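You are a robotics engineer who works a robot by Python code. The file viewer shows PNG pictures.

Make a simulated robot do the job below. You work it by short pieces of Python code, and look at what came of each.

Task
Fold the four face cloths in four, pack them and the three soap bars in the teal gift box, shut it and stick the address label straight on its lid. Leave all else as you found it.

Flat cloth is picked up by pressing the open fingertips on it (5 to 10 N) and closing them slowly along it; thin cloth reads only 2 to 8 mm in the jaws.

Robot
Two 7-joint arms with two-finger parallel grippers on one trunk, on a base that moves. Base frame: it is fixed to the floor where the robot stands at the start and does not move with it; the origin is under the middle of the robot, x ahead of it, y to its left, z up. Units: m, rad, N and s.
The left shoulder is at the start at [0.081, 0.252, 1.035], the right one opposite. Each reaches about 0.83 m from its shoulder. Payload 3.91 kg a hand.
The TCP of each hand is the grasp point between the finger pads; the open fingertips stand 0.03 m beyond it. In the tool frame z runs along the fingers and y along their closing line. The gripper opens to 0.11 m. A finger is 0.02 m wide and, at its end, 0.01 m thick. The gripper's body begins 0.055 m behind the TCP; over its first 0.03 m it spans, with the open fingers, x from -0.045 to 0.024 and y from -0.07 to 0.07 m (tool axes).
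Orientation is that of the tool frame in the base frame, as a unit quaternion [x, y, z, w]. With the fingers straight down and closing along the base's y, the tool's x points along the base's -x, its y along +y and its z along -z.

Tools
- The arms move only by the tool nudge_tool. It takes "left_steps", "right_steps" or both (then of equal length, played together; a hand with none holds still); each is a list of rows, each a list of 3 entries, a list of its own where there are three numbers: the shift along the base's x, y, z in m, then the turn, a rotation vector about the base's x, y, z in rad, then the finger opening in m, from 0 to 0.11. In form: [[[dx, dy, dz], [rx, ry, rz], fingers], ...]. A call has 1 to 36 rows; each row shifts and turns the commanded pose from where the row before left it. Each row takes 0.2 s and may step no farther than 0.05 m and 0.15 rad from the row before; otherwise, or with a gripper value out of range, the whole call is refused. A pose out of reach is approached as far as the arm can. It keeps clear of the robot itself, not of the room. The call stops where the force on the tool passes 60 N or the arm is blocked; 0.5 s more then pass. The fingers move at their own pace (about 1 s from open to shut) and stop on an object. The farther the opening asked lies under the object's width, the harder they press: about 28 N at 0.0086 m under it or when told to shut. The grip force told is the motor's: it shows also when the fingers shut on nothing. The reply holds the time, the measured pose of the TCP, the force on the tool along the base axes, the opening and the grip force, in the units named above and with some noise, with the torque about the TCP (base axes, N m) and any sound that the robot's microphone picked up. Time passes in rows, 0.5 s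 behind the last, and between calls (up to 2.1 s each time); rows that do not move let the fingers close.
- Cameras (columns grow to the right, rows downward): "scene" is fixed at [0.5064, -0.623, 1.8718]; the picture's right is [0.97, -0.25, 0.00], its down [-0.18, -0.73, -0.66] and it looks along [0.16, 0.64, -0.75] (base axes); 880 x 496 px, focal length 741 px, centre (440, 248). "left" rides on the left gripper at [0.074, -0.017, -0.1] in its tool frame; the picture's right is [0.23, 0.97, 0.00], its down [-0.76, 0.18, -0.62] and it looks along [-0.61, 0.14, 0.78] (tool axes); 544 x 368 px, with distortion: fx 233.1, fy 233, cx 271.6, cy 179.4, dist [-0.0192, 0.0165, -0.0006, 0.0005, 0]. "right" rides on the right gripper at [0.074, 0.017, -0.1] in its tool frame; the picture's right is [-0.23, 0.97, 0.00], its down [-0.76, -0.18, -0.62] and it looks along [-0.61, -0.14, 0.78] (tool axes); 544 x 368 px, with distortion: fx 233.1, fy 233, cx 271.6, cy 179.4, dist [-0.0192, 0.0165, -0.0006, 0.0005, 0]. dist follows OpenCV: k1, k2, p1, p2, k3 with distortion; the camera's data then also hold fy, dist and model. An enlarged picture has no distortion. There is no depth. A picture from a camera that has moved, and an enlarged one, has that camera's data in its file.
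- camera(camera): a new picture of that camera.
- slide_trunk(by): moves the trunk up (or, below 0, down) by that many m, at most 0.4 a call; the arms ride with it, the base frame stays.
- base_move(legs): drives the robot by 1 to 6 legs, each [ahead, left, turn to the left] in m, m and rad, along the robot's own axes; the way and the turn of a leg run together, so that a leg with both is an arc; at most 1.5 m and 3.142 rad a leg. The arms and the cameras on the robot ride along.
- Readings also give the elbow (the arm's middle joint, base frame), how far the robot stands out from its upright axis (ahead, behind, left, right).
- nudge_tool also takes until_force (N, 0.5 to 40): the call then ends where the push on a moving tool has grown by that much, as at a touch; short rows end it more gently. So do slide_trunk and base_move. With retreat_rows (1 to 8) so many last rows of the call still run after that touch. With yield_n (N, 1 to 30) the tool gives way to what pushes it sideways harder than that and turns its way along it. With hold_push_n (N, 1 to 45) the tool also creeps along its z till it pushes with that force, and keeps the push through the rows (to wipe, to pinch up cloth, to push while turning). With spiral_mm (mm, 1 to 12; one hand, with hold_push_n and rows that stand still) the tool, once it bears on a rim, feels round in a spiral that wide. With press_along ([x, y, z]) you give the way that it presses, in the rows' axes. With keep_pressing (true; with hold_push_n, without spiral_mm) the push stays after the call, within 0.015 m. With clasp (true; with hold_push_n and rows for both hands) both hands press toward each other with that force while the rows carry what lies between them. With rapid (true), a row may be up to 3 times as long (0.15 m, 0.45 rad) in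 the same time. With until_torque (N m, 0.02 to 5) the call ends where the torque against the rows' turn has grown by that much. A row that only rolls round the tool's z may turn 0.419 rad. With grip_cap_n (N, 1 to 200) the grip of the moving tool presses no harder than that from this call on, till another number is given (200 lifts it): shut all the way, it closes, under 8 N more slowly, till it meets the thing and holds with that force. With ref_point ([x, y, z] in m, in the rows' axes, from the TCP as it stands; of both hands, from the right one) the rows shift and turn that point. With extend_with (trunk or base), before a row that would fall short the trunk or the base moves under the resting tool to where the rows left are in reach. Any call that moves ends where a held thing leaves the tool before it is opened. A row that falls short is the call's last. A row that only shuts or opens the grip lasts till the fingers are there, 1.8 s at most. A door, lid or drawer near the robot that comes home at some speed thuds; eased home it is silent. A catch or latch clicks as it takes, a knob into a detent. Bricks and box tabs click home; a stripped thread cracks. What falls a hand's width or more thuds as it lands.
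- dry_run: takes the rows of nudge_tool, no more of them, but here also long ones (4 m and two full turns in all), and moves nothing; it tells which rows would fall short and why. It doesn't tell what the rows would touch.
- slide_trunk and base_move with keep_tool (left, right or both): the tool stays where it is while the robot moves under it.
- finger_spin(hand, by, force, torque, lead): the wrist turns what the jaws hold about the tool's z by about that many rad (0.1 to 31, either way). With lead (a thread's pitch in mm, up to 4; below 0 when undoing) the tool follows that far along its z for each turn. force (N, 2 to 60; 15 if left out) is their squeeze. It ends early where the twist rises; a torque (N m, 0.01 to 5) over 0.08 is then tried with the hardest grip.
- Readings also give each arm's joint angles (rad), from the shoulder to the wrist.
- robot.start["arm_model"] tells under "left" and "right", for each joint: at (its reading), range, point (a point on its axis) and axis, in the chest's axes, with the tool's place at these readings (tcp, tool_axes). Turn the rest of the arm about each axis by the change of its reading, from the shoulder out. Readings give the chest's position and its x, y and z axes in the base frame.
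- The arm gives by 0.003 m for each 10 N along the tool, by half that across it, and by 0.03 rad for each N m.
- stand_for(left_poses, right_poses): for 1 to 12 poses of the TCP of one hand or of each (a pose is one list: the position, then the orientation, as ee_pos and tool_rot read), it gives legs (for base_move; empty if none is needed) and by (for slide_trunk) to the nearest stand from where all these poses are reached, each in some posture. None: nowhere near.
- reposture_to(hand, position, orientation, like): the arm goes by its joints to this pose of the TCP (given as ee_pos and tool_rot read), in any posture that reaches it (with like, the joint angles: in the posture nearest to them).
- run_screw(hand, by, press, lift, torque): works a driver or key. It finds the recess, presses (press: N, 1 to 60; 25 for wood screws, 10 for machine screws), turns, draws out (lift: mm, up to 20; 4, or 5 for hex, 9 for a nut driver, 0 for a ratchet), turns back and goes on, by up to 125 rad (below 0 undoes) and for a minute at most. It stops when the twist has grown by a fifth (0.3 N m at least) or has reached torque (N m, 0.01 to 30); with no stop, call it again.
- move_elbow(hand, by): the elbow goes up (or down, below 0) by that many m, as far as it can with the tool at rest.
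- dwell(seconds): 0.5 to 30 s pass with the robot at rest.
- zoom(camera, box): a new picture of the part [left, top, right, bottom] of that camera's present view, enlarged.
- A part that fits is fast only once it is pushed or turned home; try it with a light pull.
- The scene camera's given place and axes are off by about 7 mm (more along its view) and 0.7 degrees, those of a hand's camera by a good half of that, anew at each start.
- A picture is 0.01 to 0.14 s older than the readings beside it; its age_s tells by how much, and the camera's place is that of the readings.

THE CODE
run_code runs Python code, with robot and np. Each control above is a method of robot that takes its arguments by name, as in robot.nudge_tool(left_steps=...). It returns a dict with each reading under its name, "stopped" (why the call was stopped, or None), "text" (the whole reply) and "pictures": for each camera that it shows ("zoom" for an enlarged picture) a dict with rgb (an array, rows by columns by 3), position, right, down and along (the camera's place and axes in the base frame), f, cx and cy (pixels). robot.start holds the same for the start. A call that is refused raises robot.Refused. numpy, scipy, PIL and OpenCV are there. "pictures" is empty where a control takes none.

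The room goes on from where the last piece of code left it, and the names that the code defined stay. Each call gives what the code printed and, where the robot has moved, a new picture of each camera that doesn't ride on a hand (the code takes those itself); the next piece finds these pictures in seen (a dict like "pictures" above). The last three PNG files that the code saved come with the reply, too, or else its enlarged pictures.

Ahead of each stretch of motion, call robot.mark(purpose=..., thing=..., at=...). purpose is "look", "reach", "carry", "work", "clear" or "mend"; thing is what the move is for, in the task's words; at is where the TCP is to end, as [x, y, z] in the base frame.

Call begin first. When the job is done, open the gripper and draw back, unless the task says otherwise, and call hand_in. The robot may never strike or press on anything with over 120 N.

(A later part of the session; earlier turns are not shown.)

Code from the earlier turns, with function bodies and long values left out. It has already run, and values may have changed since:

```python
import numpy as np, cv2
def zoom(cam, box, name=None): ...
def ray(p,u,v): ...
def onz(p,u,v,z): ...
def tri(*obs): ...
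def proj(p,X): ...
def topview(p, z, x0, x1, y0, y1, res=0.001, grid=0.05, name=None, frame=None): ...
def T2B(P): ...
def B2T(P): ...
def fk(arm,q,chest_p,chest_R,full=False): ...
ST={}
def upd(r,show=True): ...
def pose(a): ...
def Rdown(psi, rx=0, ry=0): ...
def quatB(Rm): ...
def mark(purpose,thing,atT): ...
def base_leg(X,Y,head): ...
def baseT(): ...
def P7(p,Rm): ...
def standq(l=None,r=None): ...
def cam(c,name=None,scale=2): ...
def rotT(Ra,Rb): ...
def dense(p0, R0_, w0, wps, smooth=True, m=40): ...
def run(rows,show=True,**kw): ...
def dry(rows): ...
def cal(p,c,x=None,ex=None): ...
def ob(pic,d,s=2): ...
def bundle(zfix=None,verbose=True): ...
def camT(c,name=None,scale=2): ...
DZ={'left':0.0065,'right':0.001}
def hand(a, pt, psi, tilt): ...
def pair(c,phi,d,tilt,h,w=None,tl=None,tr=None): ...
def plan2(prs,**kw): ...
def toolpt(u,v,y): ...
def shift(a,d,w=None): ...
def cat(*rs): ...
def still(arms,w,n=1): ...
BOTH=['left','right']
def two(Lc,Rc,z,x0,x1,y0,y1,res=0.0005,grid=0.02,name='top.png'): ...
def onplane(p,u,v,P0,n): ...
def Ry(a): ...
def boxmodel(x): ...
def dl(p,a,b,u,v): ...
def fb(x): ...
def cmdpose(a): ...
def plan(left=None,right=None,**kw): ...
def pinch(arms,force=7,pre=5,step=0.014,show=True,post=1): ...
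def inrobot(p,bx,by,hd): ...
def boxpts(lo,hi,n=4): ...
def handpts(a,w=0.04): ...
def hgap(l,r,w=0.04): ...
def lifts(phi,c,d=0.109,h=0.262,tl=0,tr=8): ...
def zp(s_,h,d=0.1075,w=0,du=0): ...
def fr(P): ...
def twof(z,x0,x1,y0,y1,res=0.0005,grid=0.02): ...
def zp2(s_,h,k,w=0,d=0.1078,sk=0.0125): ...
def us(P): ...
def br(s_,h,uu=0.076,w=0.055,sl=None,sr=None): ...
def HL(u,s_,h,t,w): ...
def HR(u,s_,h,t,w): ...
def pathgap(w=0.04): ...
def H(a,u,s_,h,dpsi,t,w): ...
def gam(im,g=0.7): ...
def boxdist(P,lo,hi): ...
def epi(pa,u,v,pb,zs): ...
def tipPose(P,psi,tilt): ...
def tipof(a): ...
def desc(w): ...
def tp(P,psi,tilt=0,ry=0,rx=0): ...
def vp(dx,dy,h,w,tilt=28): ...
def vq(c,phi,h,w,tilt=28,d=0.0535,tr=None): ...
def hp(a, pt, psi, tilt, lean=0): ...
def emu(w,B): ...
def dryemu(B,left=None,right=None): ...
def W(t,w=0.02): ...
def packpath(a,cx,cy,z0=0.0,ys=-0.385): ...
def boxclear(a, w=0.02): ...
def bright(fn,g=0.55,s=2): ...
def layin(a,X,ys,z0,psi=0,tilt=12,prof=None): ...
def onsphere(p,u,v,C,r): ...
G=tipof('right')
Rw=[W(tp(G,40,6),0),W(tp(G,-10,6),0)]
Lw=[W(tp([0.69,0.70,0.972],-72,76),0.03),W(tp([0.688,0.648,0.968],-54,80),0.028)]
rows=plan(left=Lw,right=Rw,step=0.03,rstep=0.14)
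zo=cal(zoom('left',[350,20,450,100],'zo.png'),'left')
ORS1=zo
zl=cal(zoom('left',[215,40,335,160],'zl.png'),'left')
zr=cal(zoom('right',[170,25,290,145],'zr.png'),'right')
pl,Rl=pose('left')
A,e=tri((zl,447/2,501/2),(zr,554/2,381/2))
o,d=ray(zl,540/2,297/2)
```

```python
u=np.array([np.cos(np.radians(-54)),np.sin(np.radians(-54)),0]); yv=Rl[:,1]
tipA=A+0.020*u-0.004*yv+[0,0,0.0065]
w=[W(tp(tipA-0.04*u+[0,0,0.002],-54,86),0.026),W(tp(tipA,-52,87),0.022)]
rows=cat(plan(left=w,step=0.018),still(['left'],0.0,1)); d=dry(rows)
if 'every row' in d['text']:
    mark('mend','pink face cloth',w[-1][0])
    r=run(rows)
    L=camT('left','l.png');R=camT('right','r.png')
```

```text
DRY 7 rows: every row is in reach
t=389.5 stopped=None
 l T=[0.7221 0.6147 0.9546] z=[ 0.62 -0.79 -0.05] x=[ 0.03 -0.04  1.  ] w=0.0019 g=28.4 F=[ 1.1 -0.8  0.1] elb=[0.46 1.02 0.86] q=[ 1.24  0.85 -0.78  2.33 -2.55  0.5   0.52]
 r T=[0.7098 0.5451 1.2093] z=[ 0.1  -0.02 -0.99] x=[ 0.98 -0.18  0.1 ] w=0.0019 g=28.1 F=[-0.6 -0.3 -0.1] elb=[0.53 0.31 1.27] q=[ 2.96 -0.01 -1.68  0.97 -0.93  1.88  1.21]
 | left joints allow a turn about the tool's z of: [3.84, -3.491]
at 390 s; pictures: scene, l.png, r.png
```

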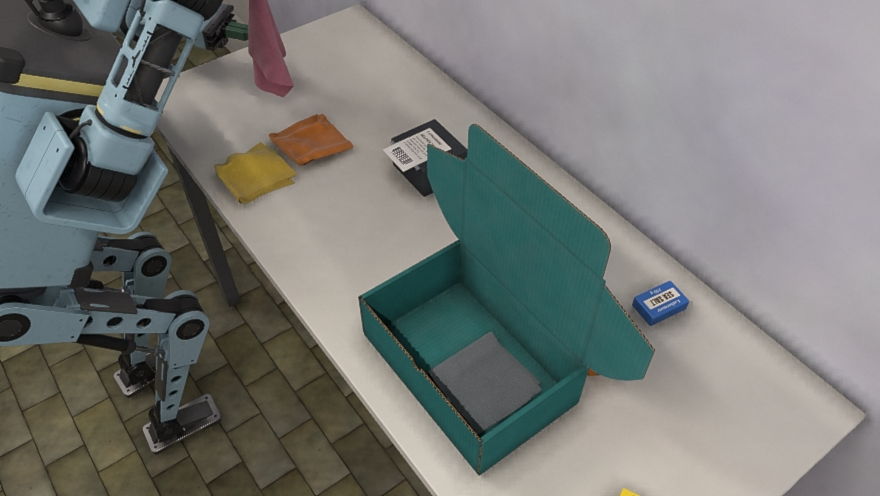

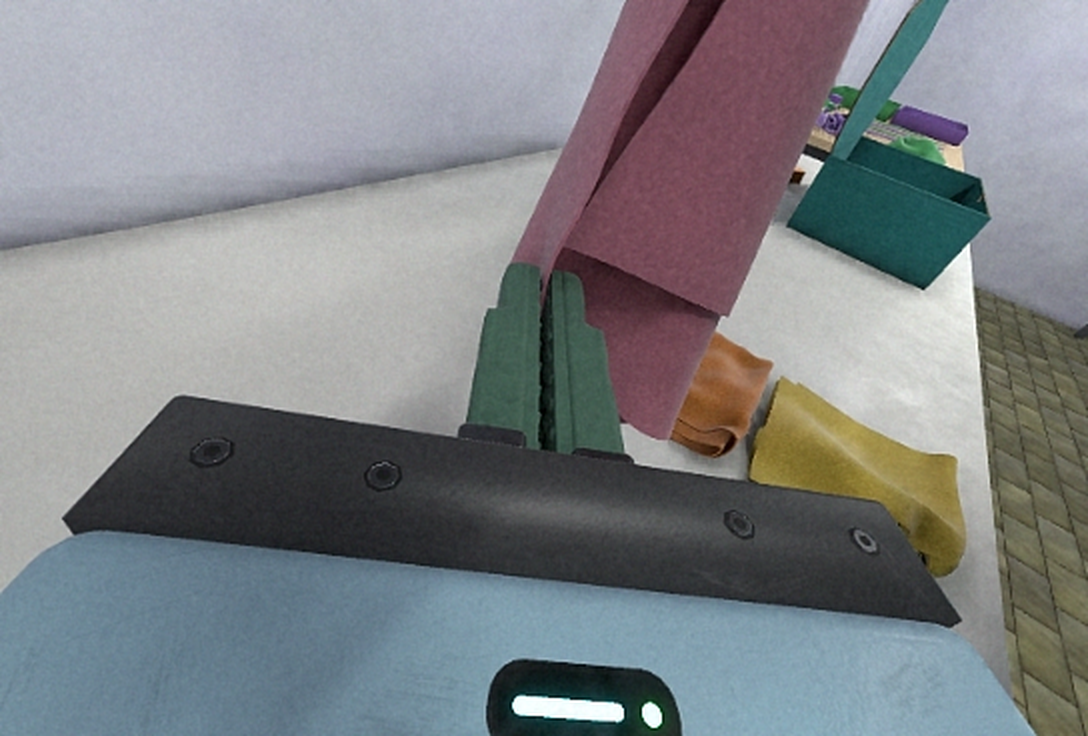

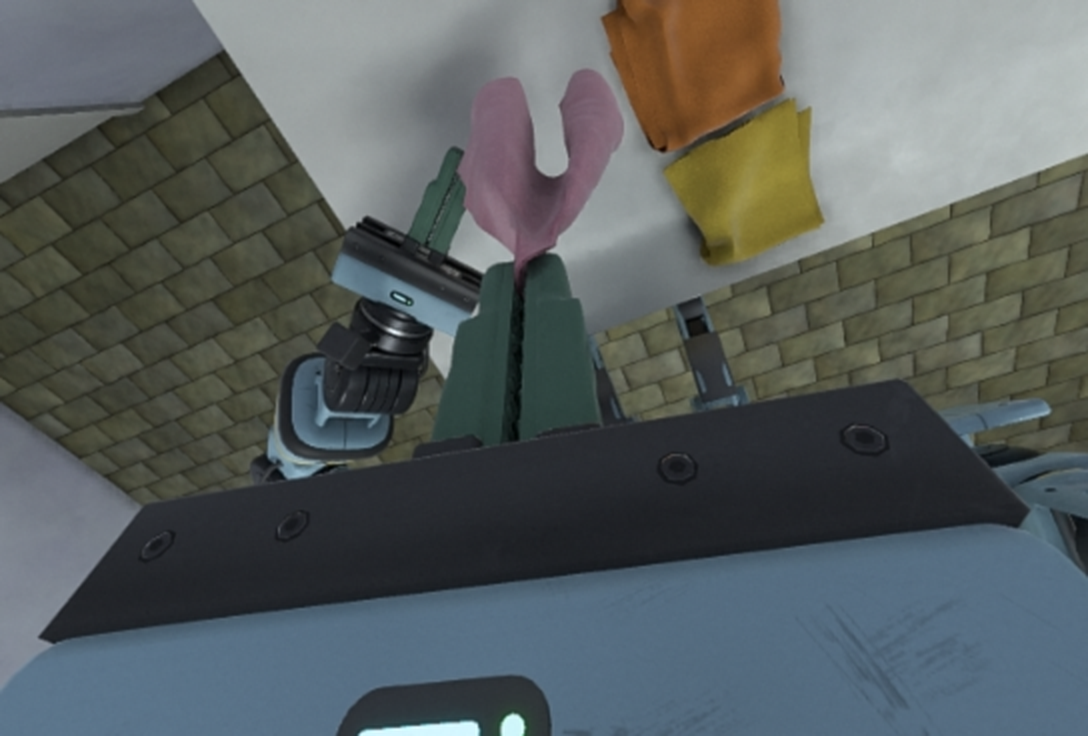

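```python
Lw=[W(tp([0.745,0.665,0.998],-62,66),0),W(tp([0.775,0.722,1.062],-78,35),0),W(tp([0.81,0.742,1.092],-90,0),0)]
Rw=[W(tp([0.735,0.53,1.17],20,5),0),W(tp([0.772,0.51,1.14],56,2),0),W(tp([0.81,0.505,1.087],90,-2),0)]
rows=plan(left=Lw,right=Rw,step=0.03,rstep=0.13); print(pathgap(0.01).min())
tl=plan.tr['left'][0]+plan.tr['left'][1][:,:,2]*0.02; tr_=plan.tr['right'][0]+plan.tr['right'][1][:,:,2]*0.02; print(np.round(np.linalg.norm(tl-tr_,axis=1),3)); d=dry(rows)
if 'every row' in d['text']:
    mark('mend','pink face cloth',Lw[-1][0])
    r=run(rows)
    L=camT('left','l.png');R=camT('right','r.png')
    zs=cal(zoom('scene',[220,0,380,110],'zs.png'),'scene')
```

```text
0.022
[0.243 0.24  0.235 0.232 0.23  0.228 0.228 0.229 0.231 0.232 0.231 0.231
 0.231 0.233 0.235 0.237]
DRY 15 rows: every row is in reach
t=393.6 stopped=None
 l T=[0.8111 0.7422 1.1229] z=[-0.  0. -1.] x=[-0. -1. -0.] w=0.0019 g=28.8 F=[ 0.2 -3.1 -0.1] elb=[0.58 0.9  1.18] q=[ 2.64  0.45 -1.53  1.08 -1.28  1.99 -0.87]
 r T=[0.8098 0.5076 1.1168] z=[ 0.   -0.02 -1.  ] x=[-0.    1.   -0.02] w=0.0019 g=28.1 F=[-0.5  3.1  0.1] elb=[0.59 0.32 1.19] q=[ 2.65 -0.04 -1.57  0.71 -1.24  1.94 -0.76]
 | left joints allow a turn about the tool's z of: [2.094, -4.014] | right joints allow a turn about the tool's z of: [3.84, -2.269]
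at 394 s; pictures: scene, l.png, r.png, zs.png
```

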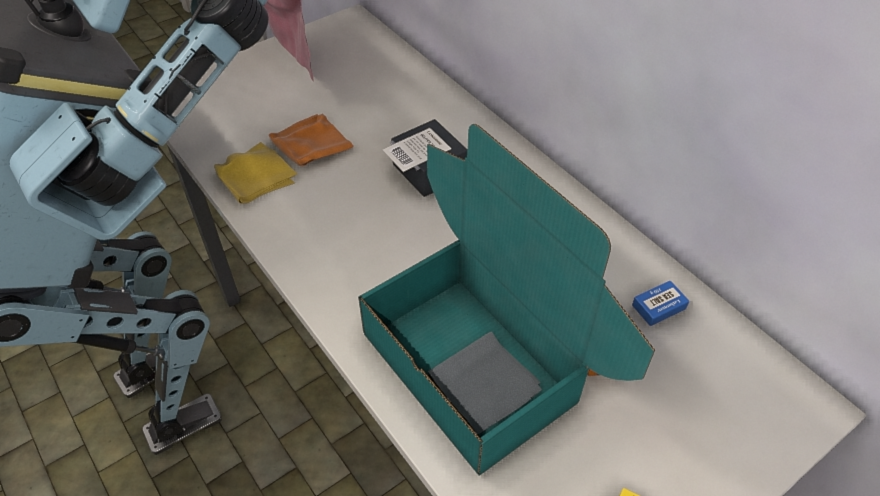

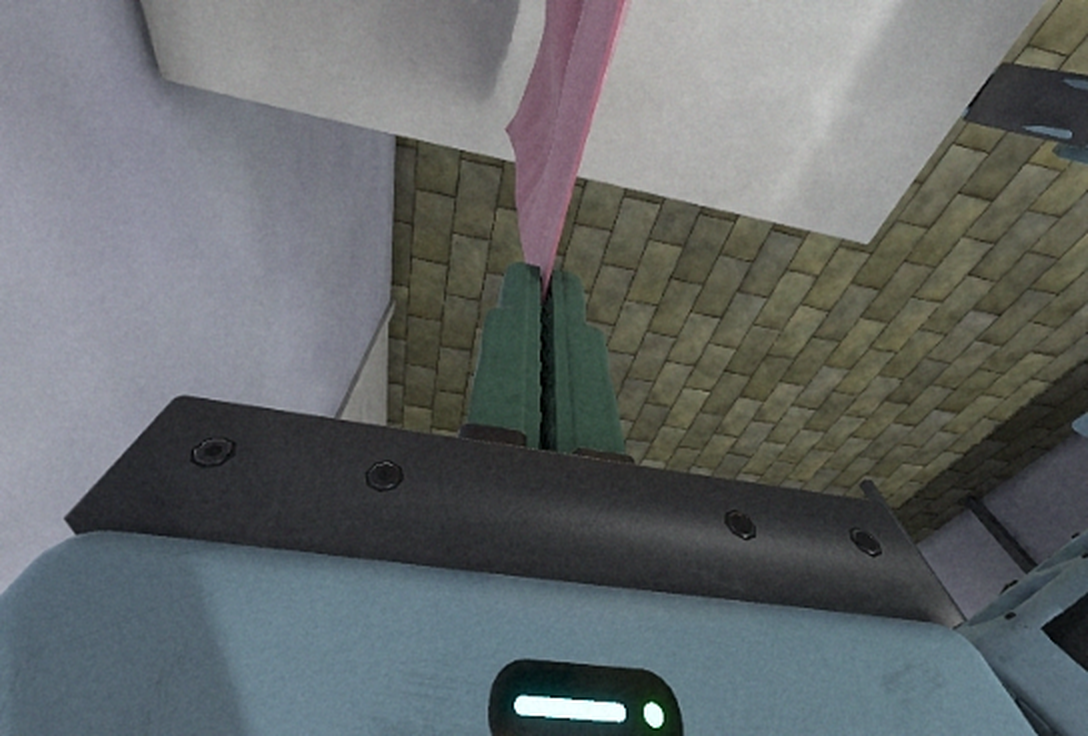

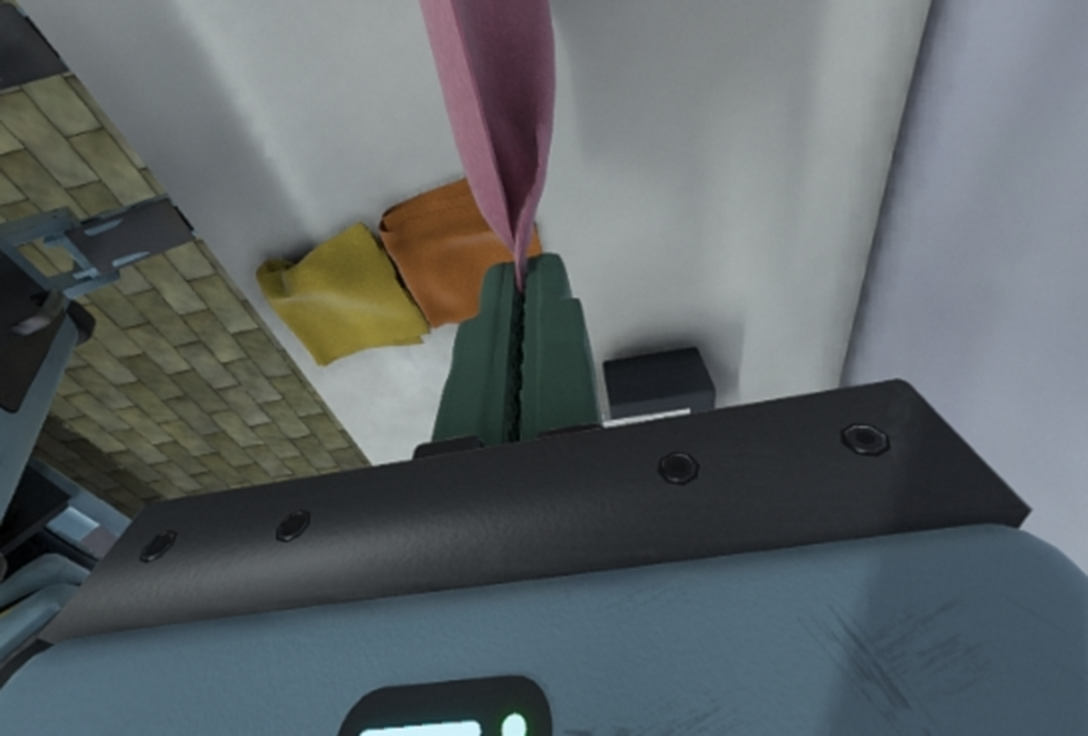

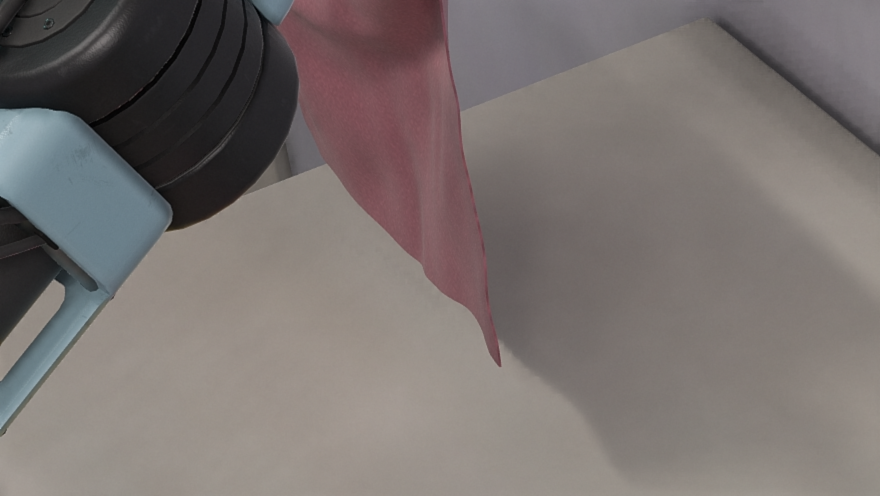

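```python
for uv in [(500,365),(470,308),(422,265),(345,190)]:
    o,d=ray(zs,*uv)
    for X in (0.80,0.815,0.83):
        s=(X-o[0])/d[0]; print(uv,np.round(o+s*d,3),end=' ')
    s=(0.497-o[1])/d[1]; print('| Y=.497',np.round(o+s*d,3))
print(onz(L,507/2,129/2,0.85),onz(L,507/2,129/2,0.83))
```

```text
(500, 365) [0.8   0.495 0.862] (500, 365) [0.815 0.528 0.836] (500, 365) [0.83  0.561 0.809] | Y=.497 [0.801 0.497 0.861]
(470, 308) [0.8   0.52  0.882] (470, 308) [0.815 0.553 0.856] (470, 308) [0.83  0.587 0.83 ] | Y=.497 [0.79  0.497 0.899]
(422, 265) [0.8   0.569 0.879] (422, 265) [0.815 0.604 0.853] (422, 265) [0.83  0.639 0.827] | Y=.497 [0.769 0.497 0.933]
(345, 190) [0.8   0.65  0.878] (345, 190) [0.815 0.687 0.852] (345, 190) [0.83  0.724 0.826] | Y=.497 [0.738 0.497 0.986]
[0.8323 0.7492 0.85  ] [0.8327 0.7536 0.83  ]
at 394 s; pictures: none, as the robot has not moved
```

```python
lay=[(0.828,0.262),(0.824,0.238),(0.798,0.221),(0.748,0.184),(0.678,0.114),(0.613,0.05),(0.58,0.022),(0.563,0.013)]
ryL=[-2,-3,-5,-8,-10,-6,-1,2]; ryR=[-3,-4,-6,-9,-12,-13,-13,-12]
LL=[W(tp([x,0.739,0.80+DZ['left']+h],-90,0,a),0) for (x,h),a in zip(lay,ryL)]
RR=[W(tp([x,0.506,0.80+DZ['right']+h],90,-1,a),0) for (x,h),a in zip(lay,ryR)]
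rows=plan(left=LL,right=RR,step=0.024); print(pathgap(0.01).min()); d=dry(rows)
if 'every row' in d['text']:
    mark('mend','pink face cloth',LL[-1][0])
    r=run(rows)
    L=camT('left','l.png');R=camT('right','r.png')
    zs=cal(zoom('scene',[180,30,380,170],'zs.png'),'scene')
```

```text
0.02
DRY 18 rows: every row is in reach
t=399.4 stopped=None
 l T=[0.5631 0.7386 0.849 ] z=[-0.03  0.   -1.  ] x=[ 0. -1. -0.] w=0.0019 g=28.0 F=[ 0.5 -1.1 -0.4] elb=[0.52 1.04 1.06] q=[ 2.28  0.97 -1.69  2.47 -1.52  1.51 -0.08]
 r T=[0.556  0.5064 0.8434] z=[ 0.21 -0.02 -0.98] x=[ 0.    1.   -0.02] w=0.0019 g=27.8 F=[-0.7  0.6  0.5] elb=[0.62 0.23 1.12] q=[ 2.42  0.22 -1.8   2.31 -1.67  1.39  0.51]
 | left joints allow a turn about the tool's z of: [2.793, -2.967] | right joints allow a turn about the tool's z of: [2.443, -3.491]
at 399 s; pictures: scene, l.png, r.png, zs.png
```

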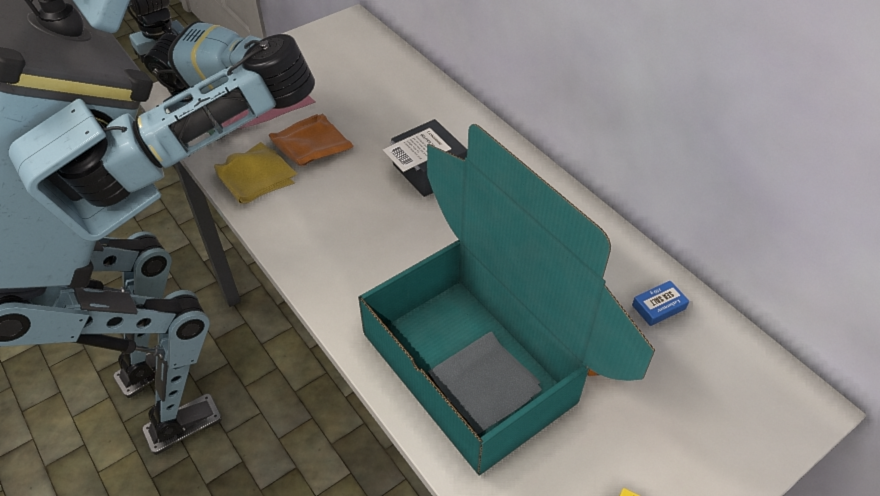

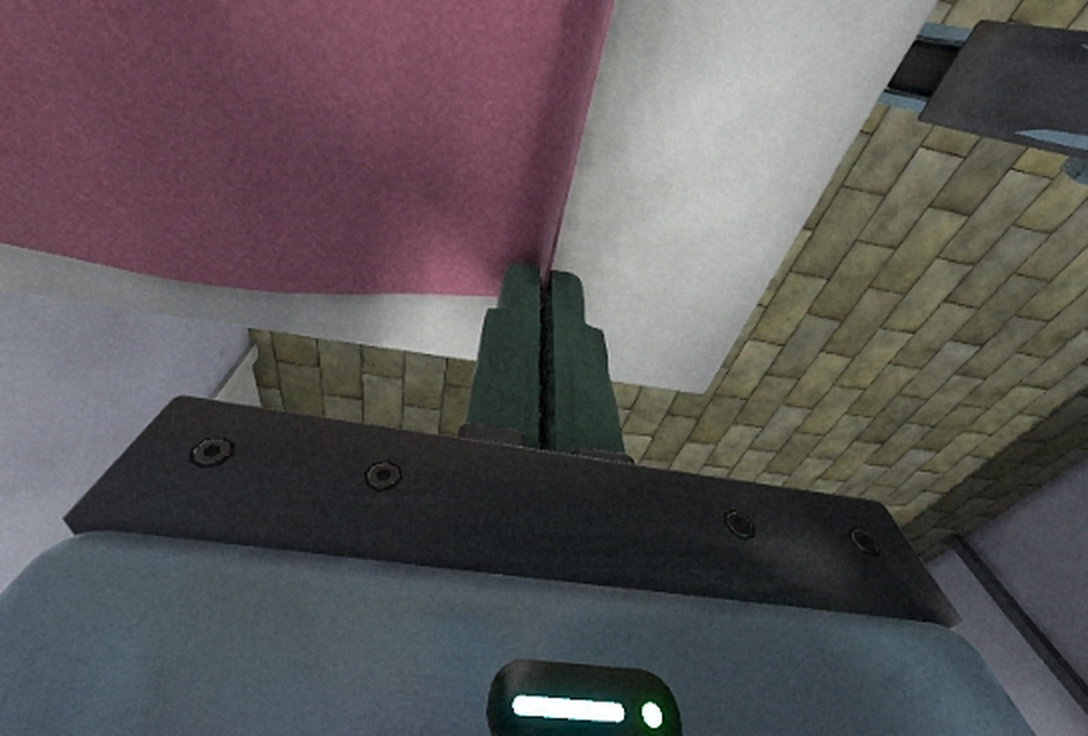

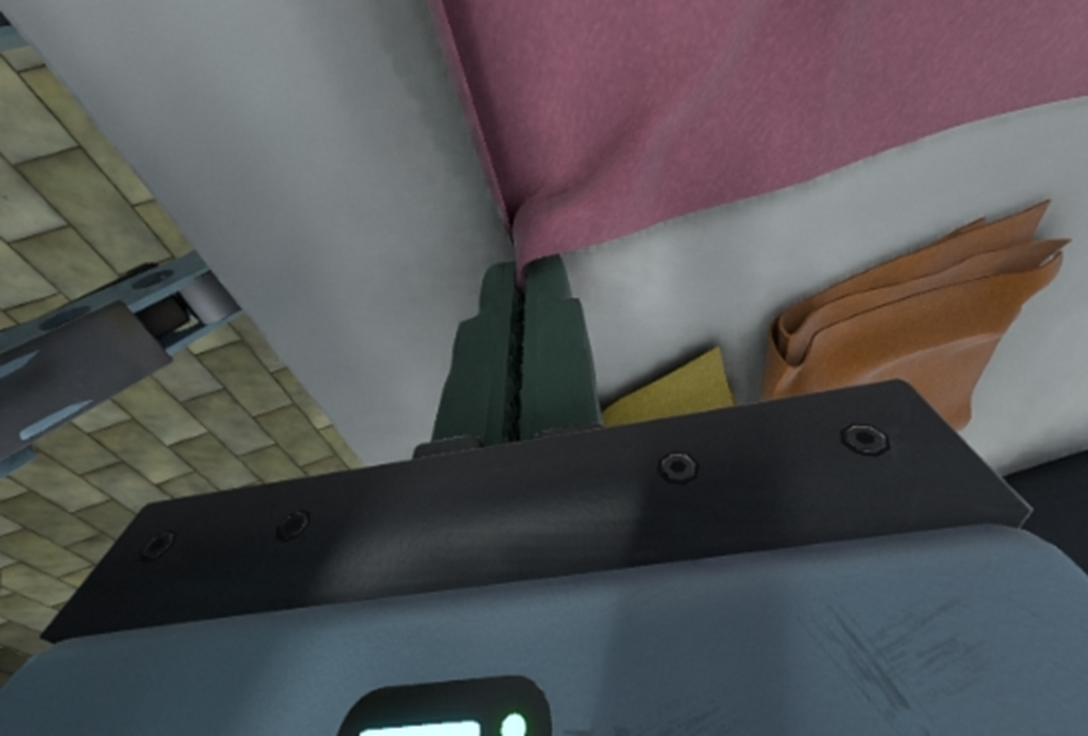

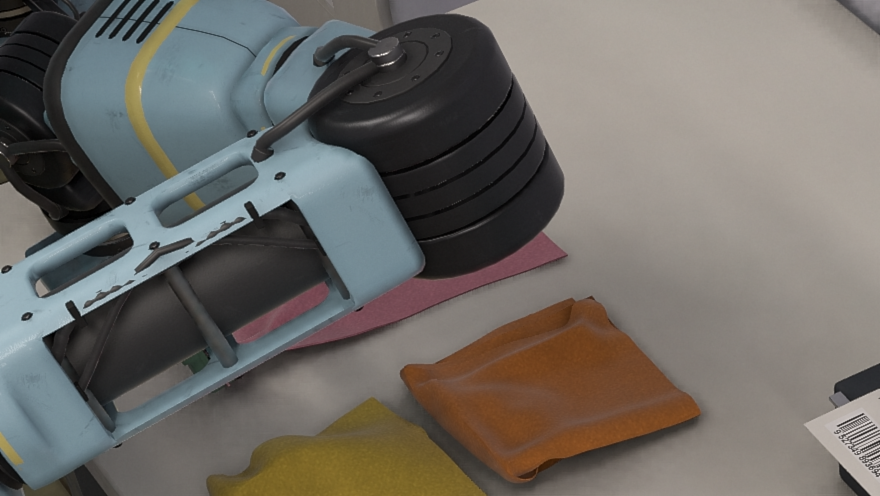

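```python
pre=pair((0.682,0.623),90,0.118,0,0.085,0.04)
Lw=[W(tp([0.559,0.741,0.824],-90,0,3),0.028),W(tp([0.566,0.744,0.86],-90,0,2),0.036),W(tp([0.625,0.743,0.892],-90,0,0),0.04),pre[0]]
Rw=[W(tp([0.556,0.503,0.818],90,-1,-9),0.028),W(tp([0.562,0.50,0.854],90,0,-6),0.036),W(tp([0.625,0.503,0.887],90,0,-2),0.04),pre[1]]
rows=cat(still(BOTH,0.018),plan(left=Lw,right=Rw,step=0.035,rstep=0.14)); print(pathgap(0.04).min()); d=dry(rows)
if 'every row' in d['text']:
    mark('reach','pink face cloth',pre[0][0])
    r=run(rows)
    L=camT('left','l.png');R=camT('right','r.png')
    two(L,R,0.802,0.50,0.88,0.44,0.80,res=0.0006,grid=0.05)
```

```text
0.025
DRY 8 rows: every row is in reach
t=401.8 stopped=None
 l T=[0.6822 0.741  0.9218] z=[-0.01 -0.   -1.  ] x=[-0. -1.  0.] w=0.0389 g=0.0 F=[-0.  -0.1 -0.2] elb=[0.54 1.01 1.09] q=[ 2.37  0.85 -1.6   2.03 -1.38  1.63 -0.38]
 r T=[0.6816 0.5047 0.9165] z=[-0.   -0.01 -1.  ] x=[ 0.    1.   -0.01] w=0.0389 g=0.0 F=[-0.7 -0.3  0.3] elb=[0.62 0.21 1.12] q=[ 2.42  0.31 -1.66  1.78 -1.33  1.52 -0.12]
 | left joints allow a turn about the tool's z of: [2.618, -3.491] | right joints allow a turn about the tool's z of: [3.316, -2.793]
at 402 s; pictures: scene, l.png, r.png, top.png
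```

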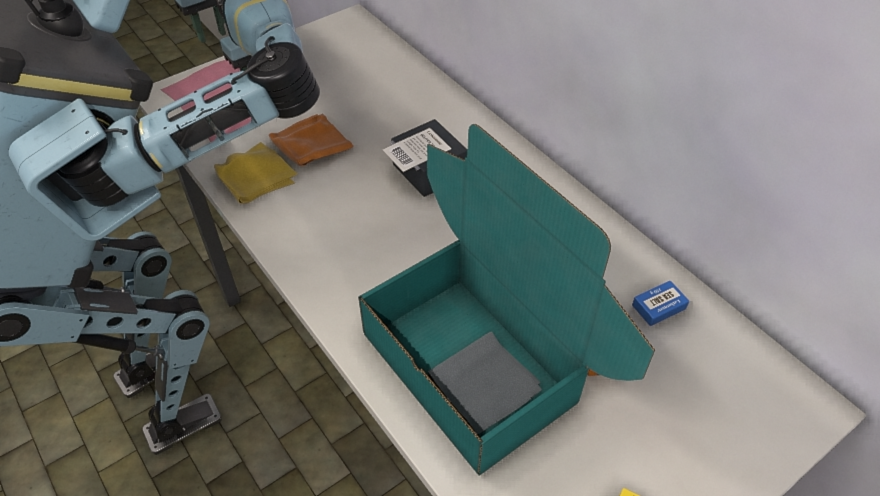

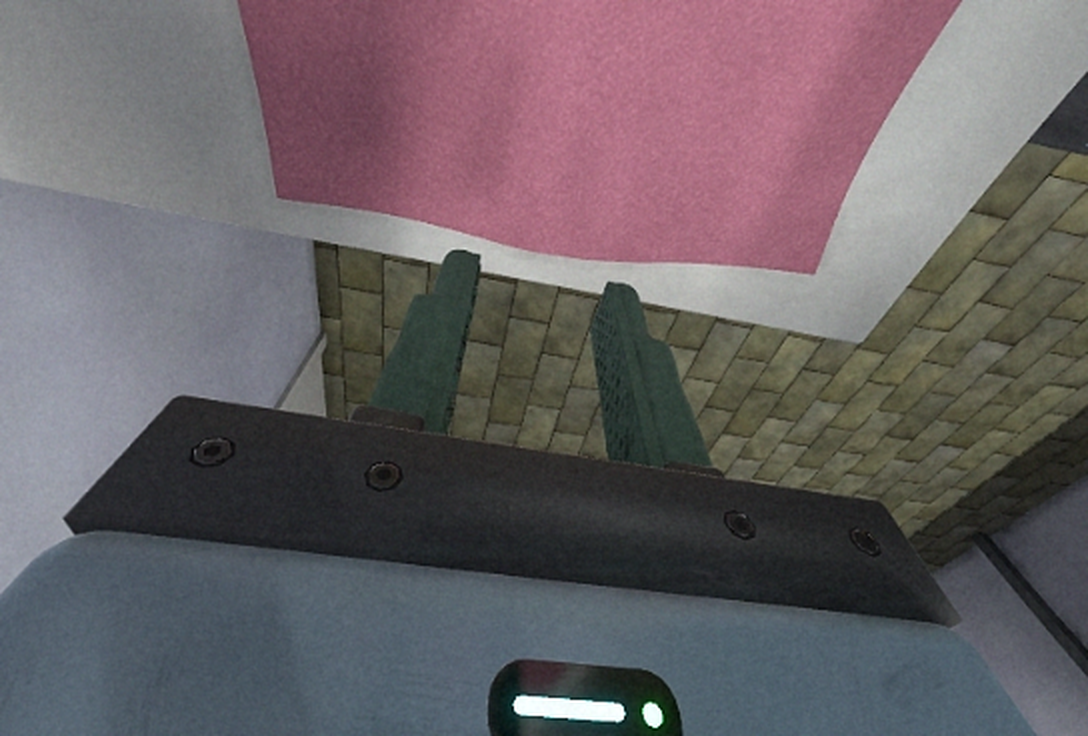

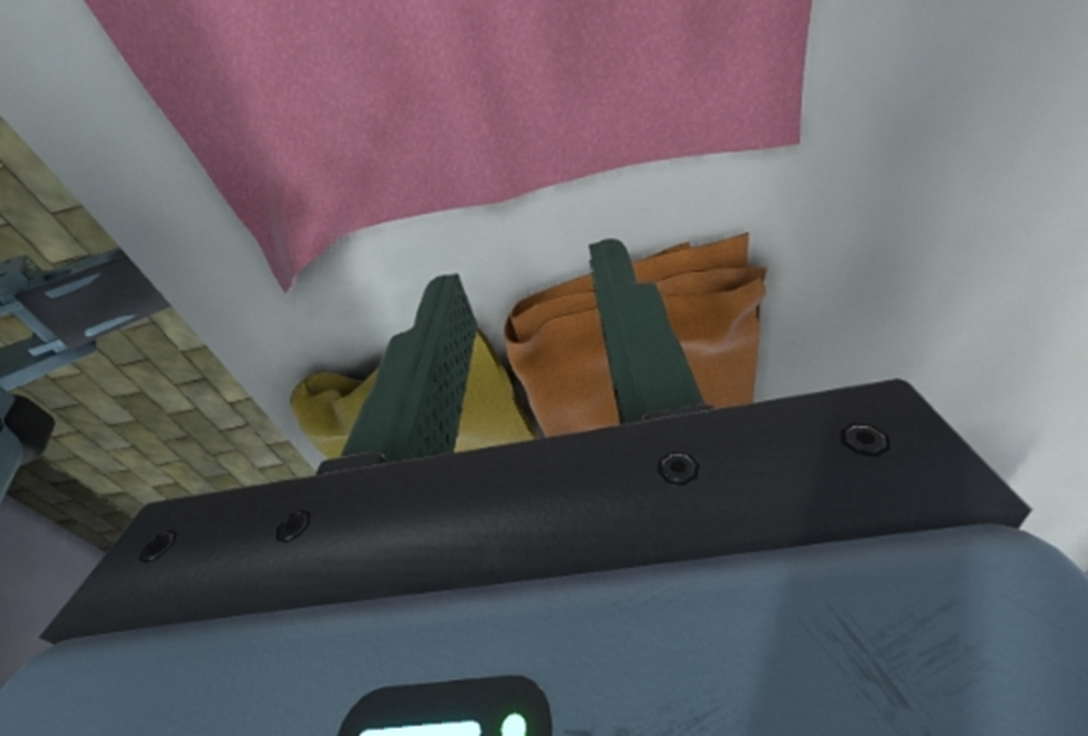

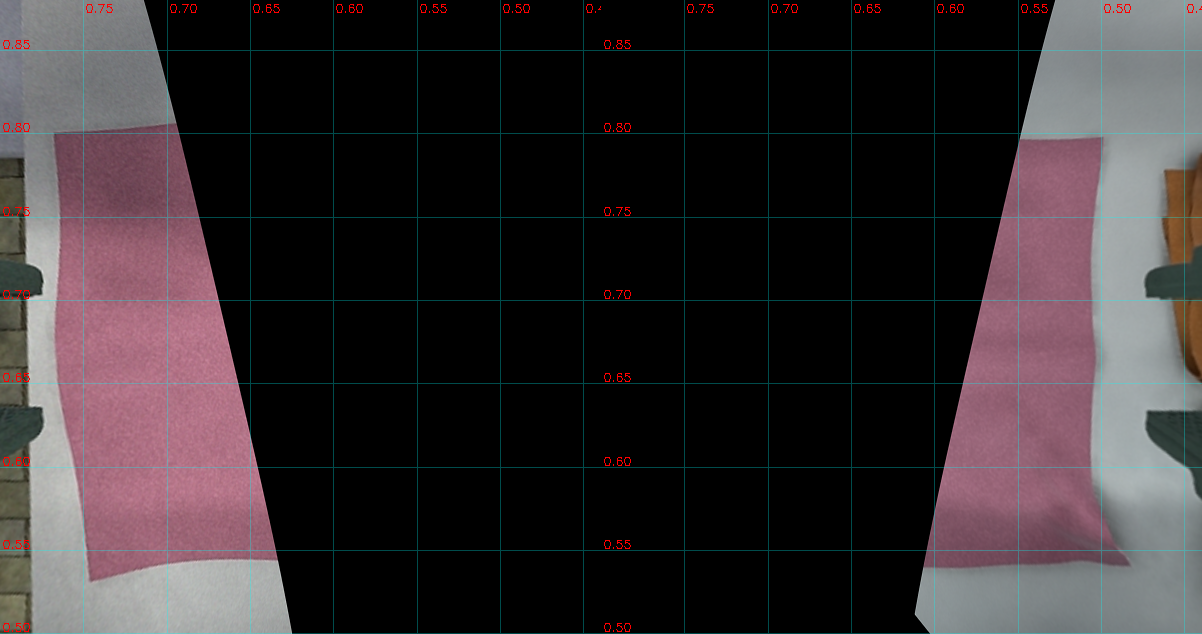

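```python
cG=np.array([0.6685,0.635]); phG=90; dG=0.1125
dn=[pair(cG,phG,dG+0.002,0,0.035,0.04),pair(cG,phG,dG,0,0.005,0.04)]
c1=np.array([0.632,0.633])
up=[pair(cG,phG,dG,0,0.03,0),pair((cG+c1)/2,90,dG,0,0.095,0),pair(c1,90,dG,0,0.143,0)]
ly=[pair(c1+[dx,0],90,dG,0,h,0) for dx,h in [(0.018,0.119),(0.055,0.088),(0.10,0.045),(0.132,0.016),(0.145,0.008)]]
d=dry(plan2(dn+up+ly,step=0.025))
if 'every row' in d['text']:
    mark('reach','pink face cloth',dn[-1][0][0])
    r=run(plan2(dn,step=0.035),show=False)
    r=pinch(BOTH,force=7,step=0.0095)
    if min(ST['left_gripper_width'],ST['right_gripper_width'])>0.0021:
        mark('work','pink face cloth',up[-1][0][0])
        r=run(plan2(up,step=0.025))
    L=camT('left','l.png');R=camT('right','r.png')
```

```text
DRY 19 rows: every row is in reach
t=410.7 stopped=None
 l T=[0.6681 0.7469 0.8362] z=[ 0.01  0.   -1.  ] x=[ 0. -1. -0.] w=0.0038 g=6.0 F=[-0.4  0.8  6.5] elb=[0.54 1.02 1.05] q=[ 2.24  0.9  -1.7   2.12 -1.57  1.49 -0.34]
 r T=[0.6688 0.5226 0.8306] z=[ 0.01  0.01 -1.  ] x=[0.   1.   0.01] w=0.0027 g=5.5 F=[-2.1  0.2  6.8] elb=[0.63 0.22 1.08] q=[ 2.31  0.26 -1.78  1.82 -1.48  1.37 -0.04]
 | left joints allow a turn about the tool's z of: [2.618, -3.316] | right joints allow a turn about the tool's z of: [3.491, -2.967]
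t=412.8 stopped=None
 l T=[0.6322 0.7468 0.9789] z=[ 0. -0. -1.] x=[-0. -1.  0.] w=0.0030 g=4.0 F=[-0.2  0.1 -0.6] elb=[0.52 1.03 1.11] q=[ 2.5   0.92 -1.52  2.16 -1.22  1.72 -0.29]
 r T=[0.6315 0.5201 0.9746] z=[-0.   -0.01 -1.  ] x=[ 0.    1.   -0.01] w=0.0027 g=5.7 F=[-0.6  0.3  0. ] elb=[0.61 0.21 1.16] q=[ 2.53  0.29 -1.57  1.87 -1.2   1.57  0.01]
 | left joints allow a turn about the tool's z of: [2.793, -3.316] | right joints allow a turn about the tool's z of: [3.142, -2.967]
at 413 s; pictures: scene, l.png, r.png
```

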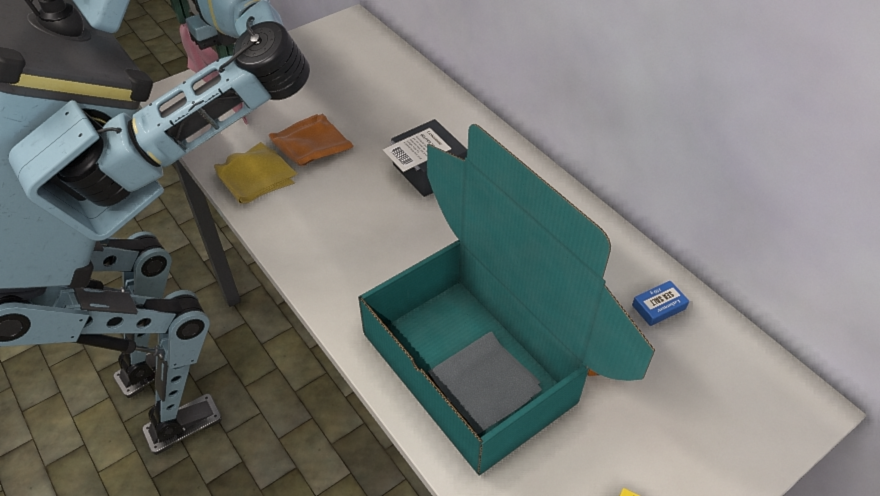

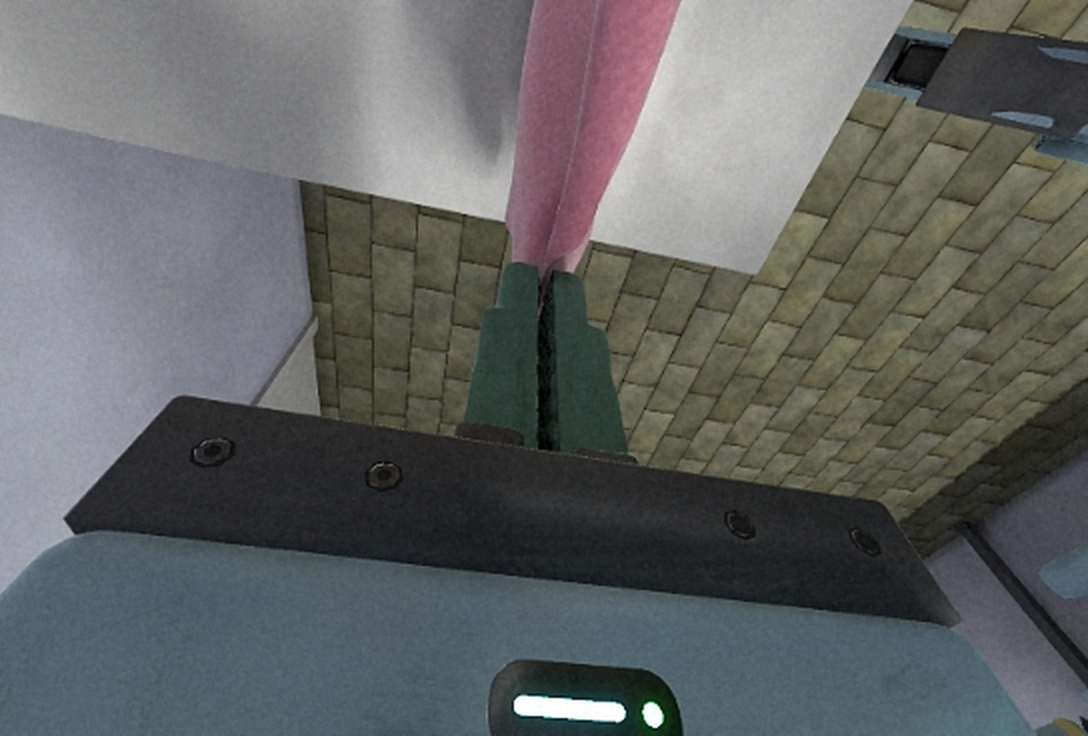

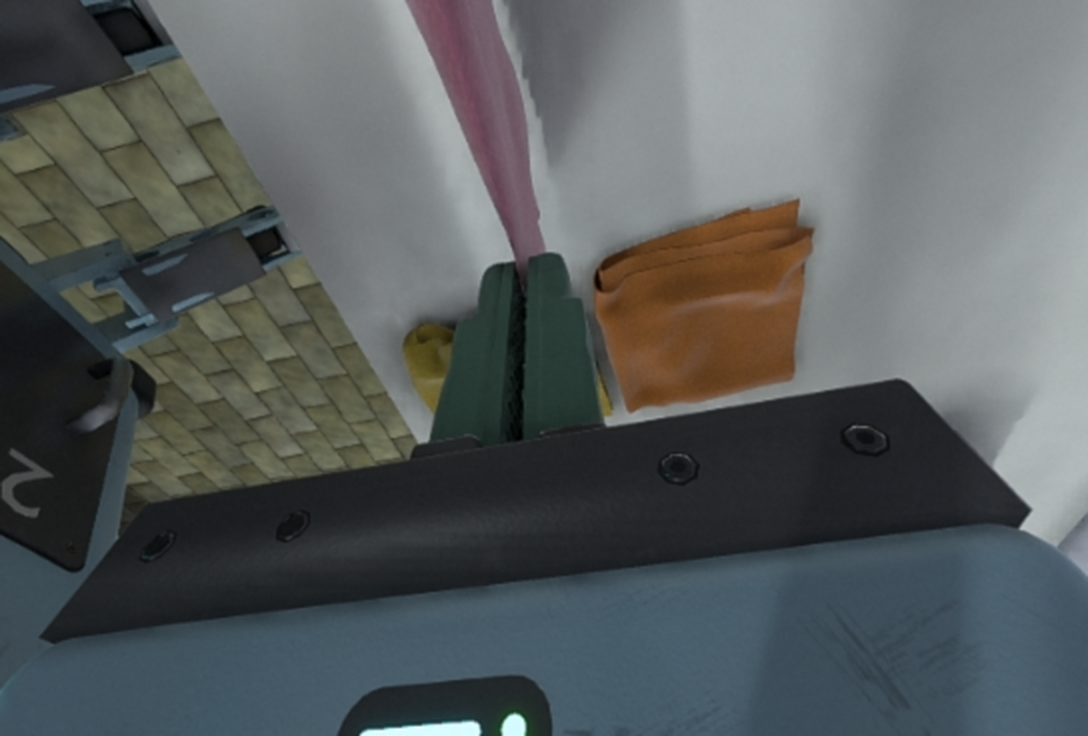

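```python
mark('work','pink face cloth',ly[-1][0][0])
r=run(plan2(ly,step=0.022))
L=camT('left','l.png');R=camT('right','r.png')
two(L,R,0.803,0.58,0.86,0.44,0.80,res=0.0006,grid=0.05)
```

```text
t=415.9 stopped=None
 l T=[0.7766 0.7449 0.8441] z=[-0.01  0.   -1.  ] x=[ 0. -1. -0.] w=0.0030 g=4.6 F=[0.  0.  0.6] elb=[0.58 0.98 1.05] q=[ 2.22  0.71 -1.66  1.66 -1.52  1.52 -0.62]
 r T=[0.7775 0.5205 0.8382] z=[-0.    0.01 -1.  ] x=[0.   1.   0.01] w=0.0027 g=6.1 F=[-0.8 -0.1  0.3] elb=[0.63 0.25 1.07] q=[ 2.27  0.18 -1.75  1.37 -1.42  1.43 -0.4 ]
 | left joints allow a turn about the tool's z of: [2.269, -3.665] | right joints allow a turn about the tool's z of: [3.491, -2.618]
at 416 s; pictures: scene, l.png, r.png, top.png
```

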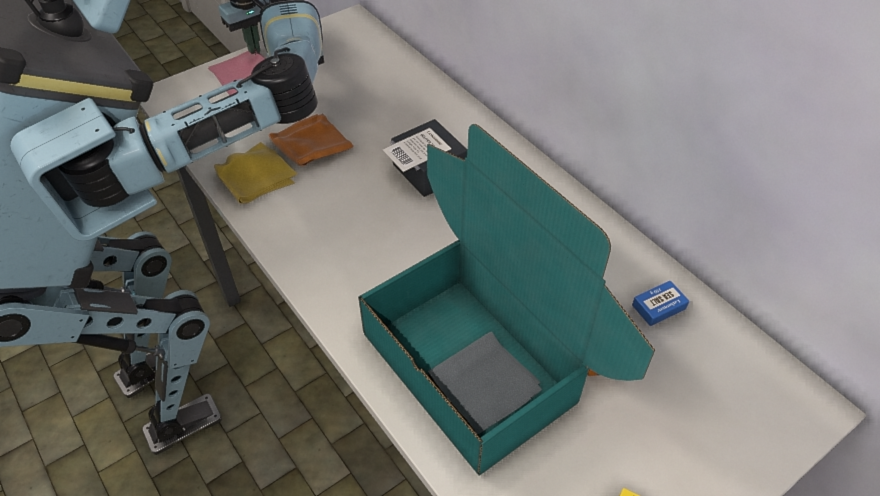

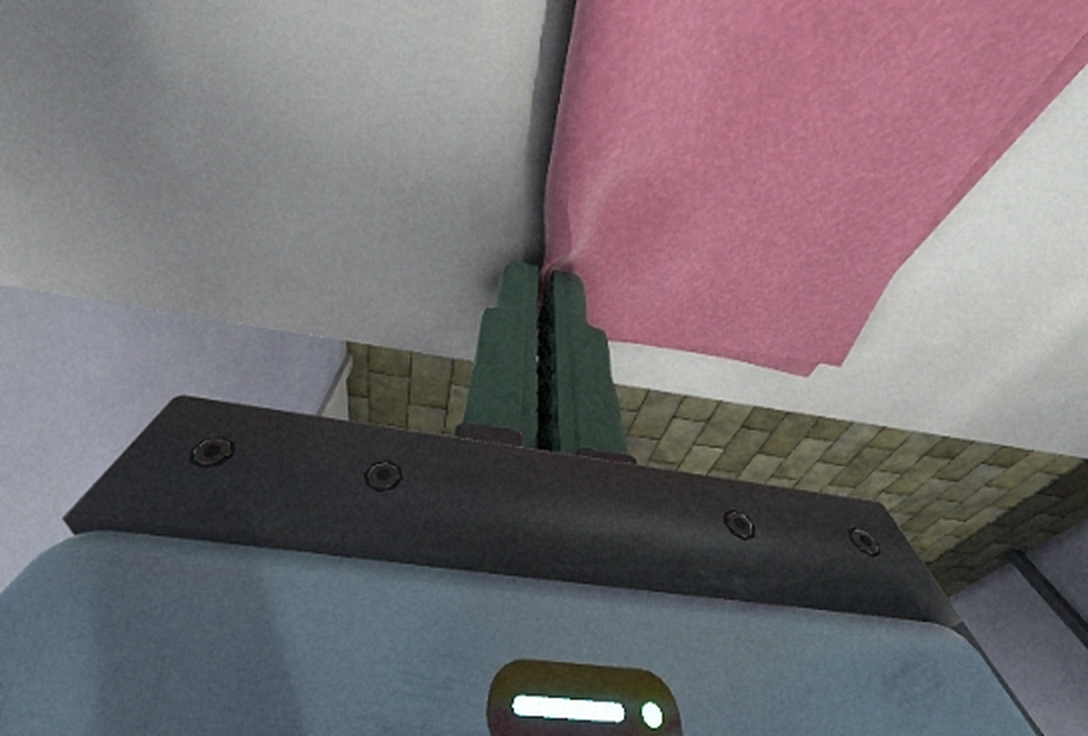

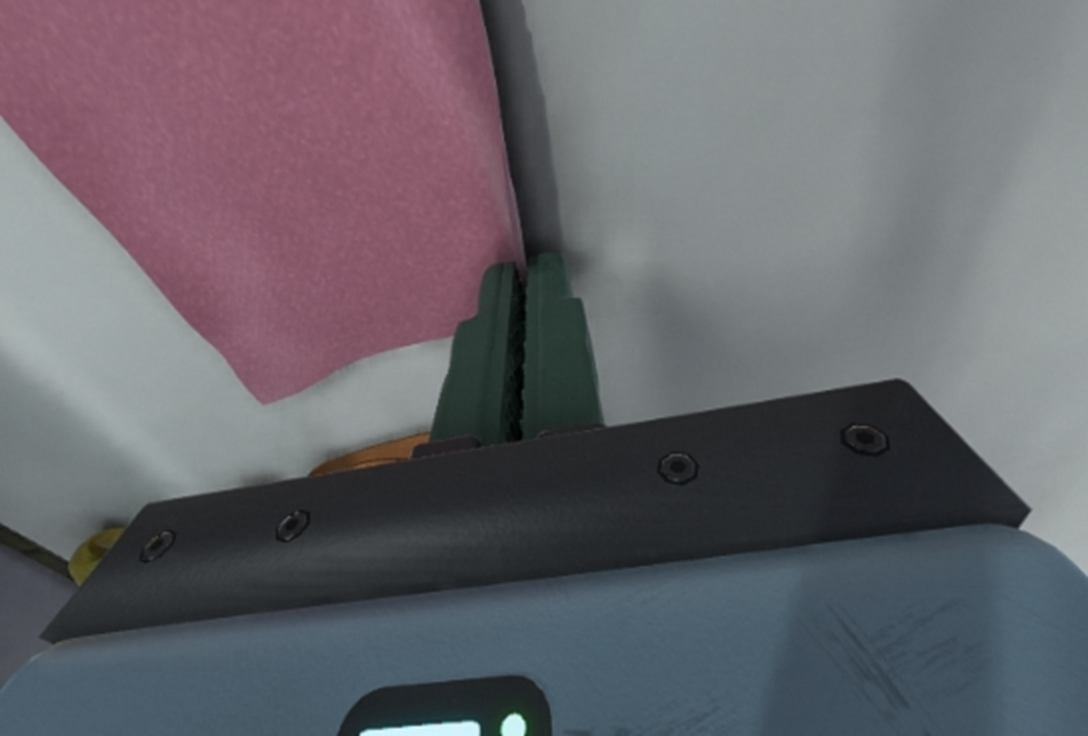

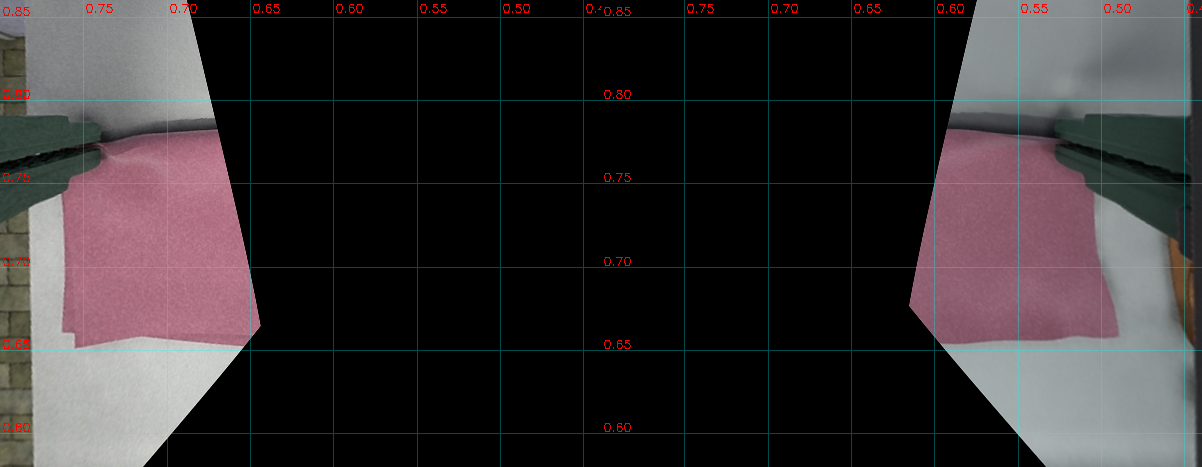

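```python
c2=np.array([0.722,0.631])
sec=[pair(c1+[0.155,0],90,dG+0.002,0,0.022,0.034),pair(c1+[0.152,0],88,dG+0.004,2,0.055,0.04),pair(c2+[0.035,0],60,0.092,15,0.08,0.04),pair(c2+[0.008,0],25,0.066,25,0.08,0.04),pair(c2,0,0.053,28,0.06,0.04)]
rows=cat(still(BOTH,0.016),plan2(sec,step=0.04,rstep=0.14)); print(pathgap(0.04).min()); d=dry(rows)
if 'every row' in d['text']:
    mark('reach','pink face cloth',sec[-1][0][0])
    r=run(rows)
    L=camT('left','l.png');R=camT('right','r.png')
    two(L,R,0.804,0.60,0.86,0.44,0.80,res=0.0006,grid=0.05)
```

```text
0.014
DRY 15 rows: every row is in reach
t=419.6 stopped=None
 l T=[0.7804 0.6316 0.8973] z=[-0.47 -0.01 -0.88] x=[-0.88  0.    0.47] w=0.0400 g=0.1 F=[ 0.2  0.9 -0.2] elb=[0.63 0.83 1.07] q=[ 2.26  0.23 -1.68  1.03 -1.08  1.89 -2.29]
 r T=[0.6638 0.6313 0.8927] z=[ 0.47  0.   -0.88] x=[0.88 0.01 0.47] w=0.0405 g=0.0 F=[-0.7 -0.5  0.3] elb=[0.61 0.34 1.14] q=[ 2.51 -0.09 -1.78  1.8  -1.76  1.41  1.9 ]
 | left joints allow a turn about the tool's z of: [0.698, -5.585] | right joints allow a turn about the tool's z of: [1.396, -4.887]
at 420 s; pictures: scene, l.png, r.png, top.png
```

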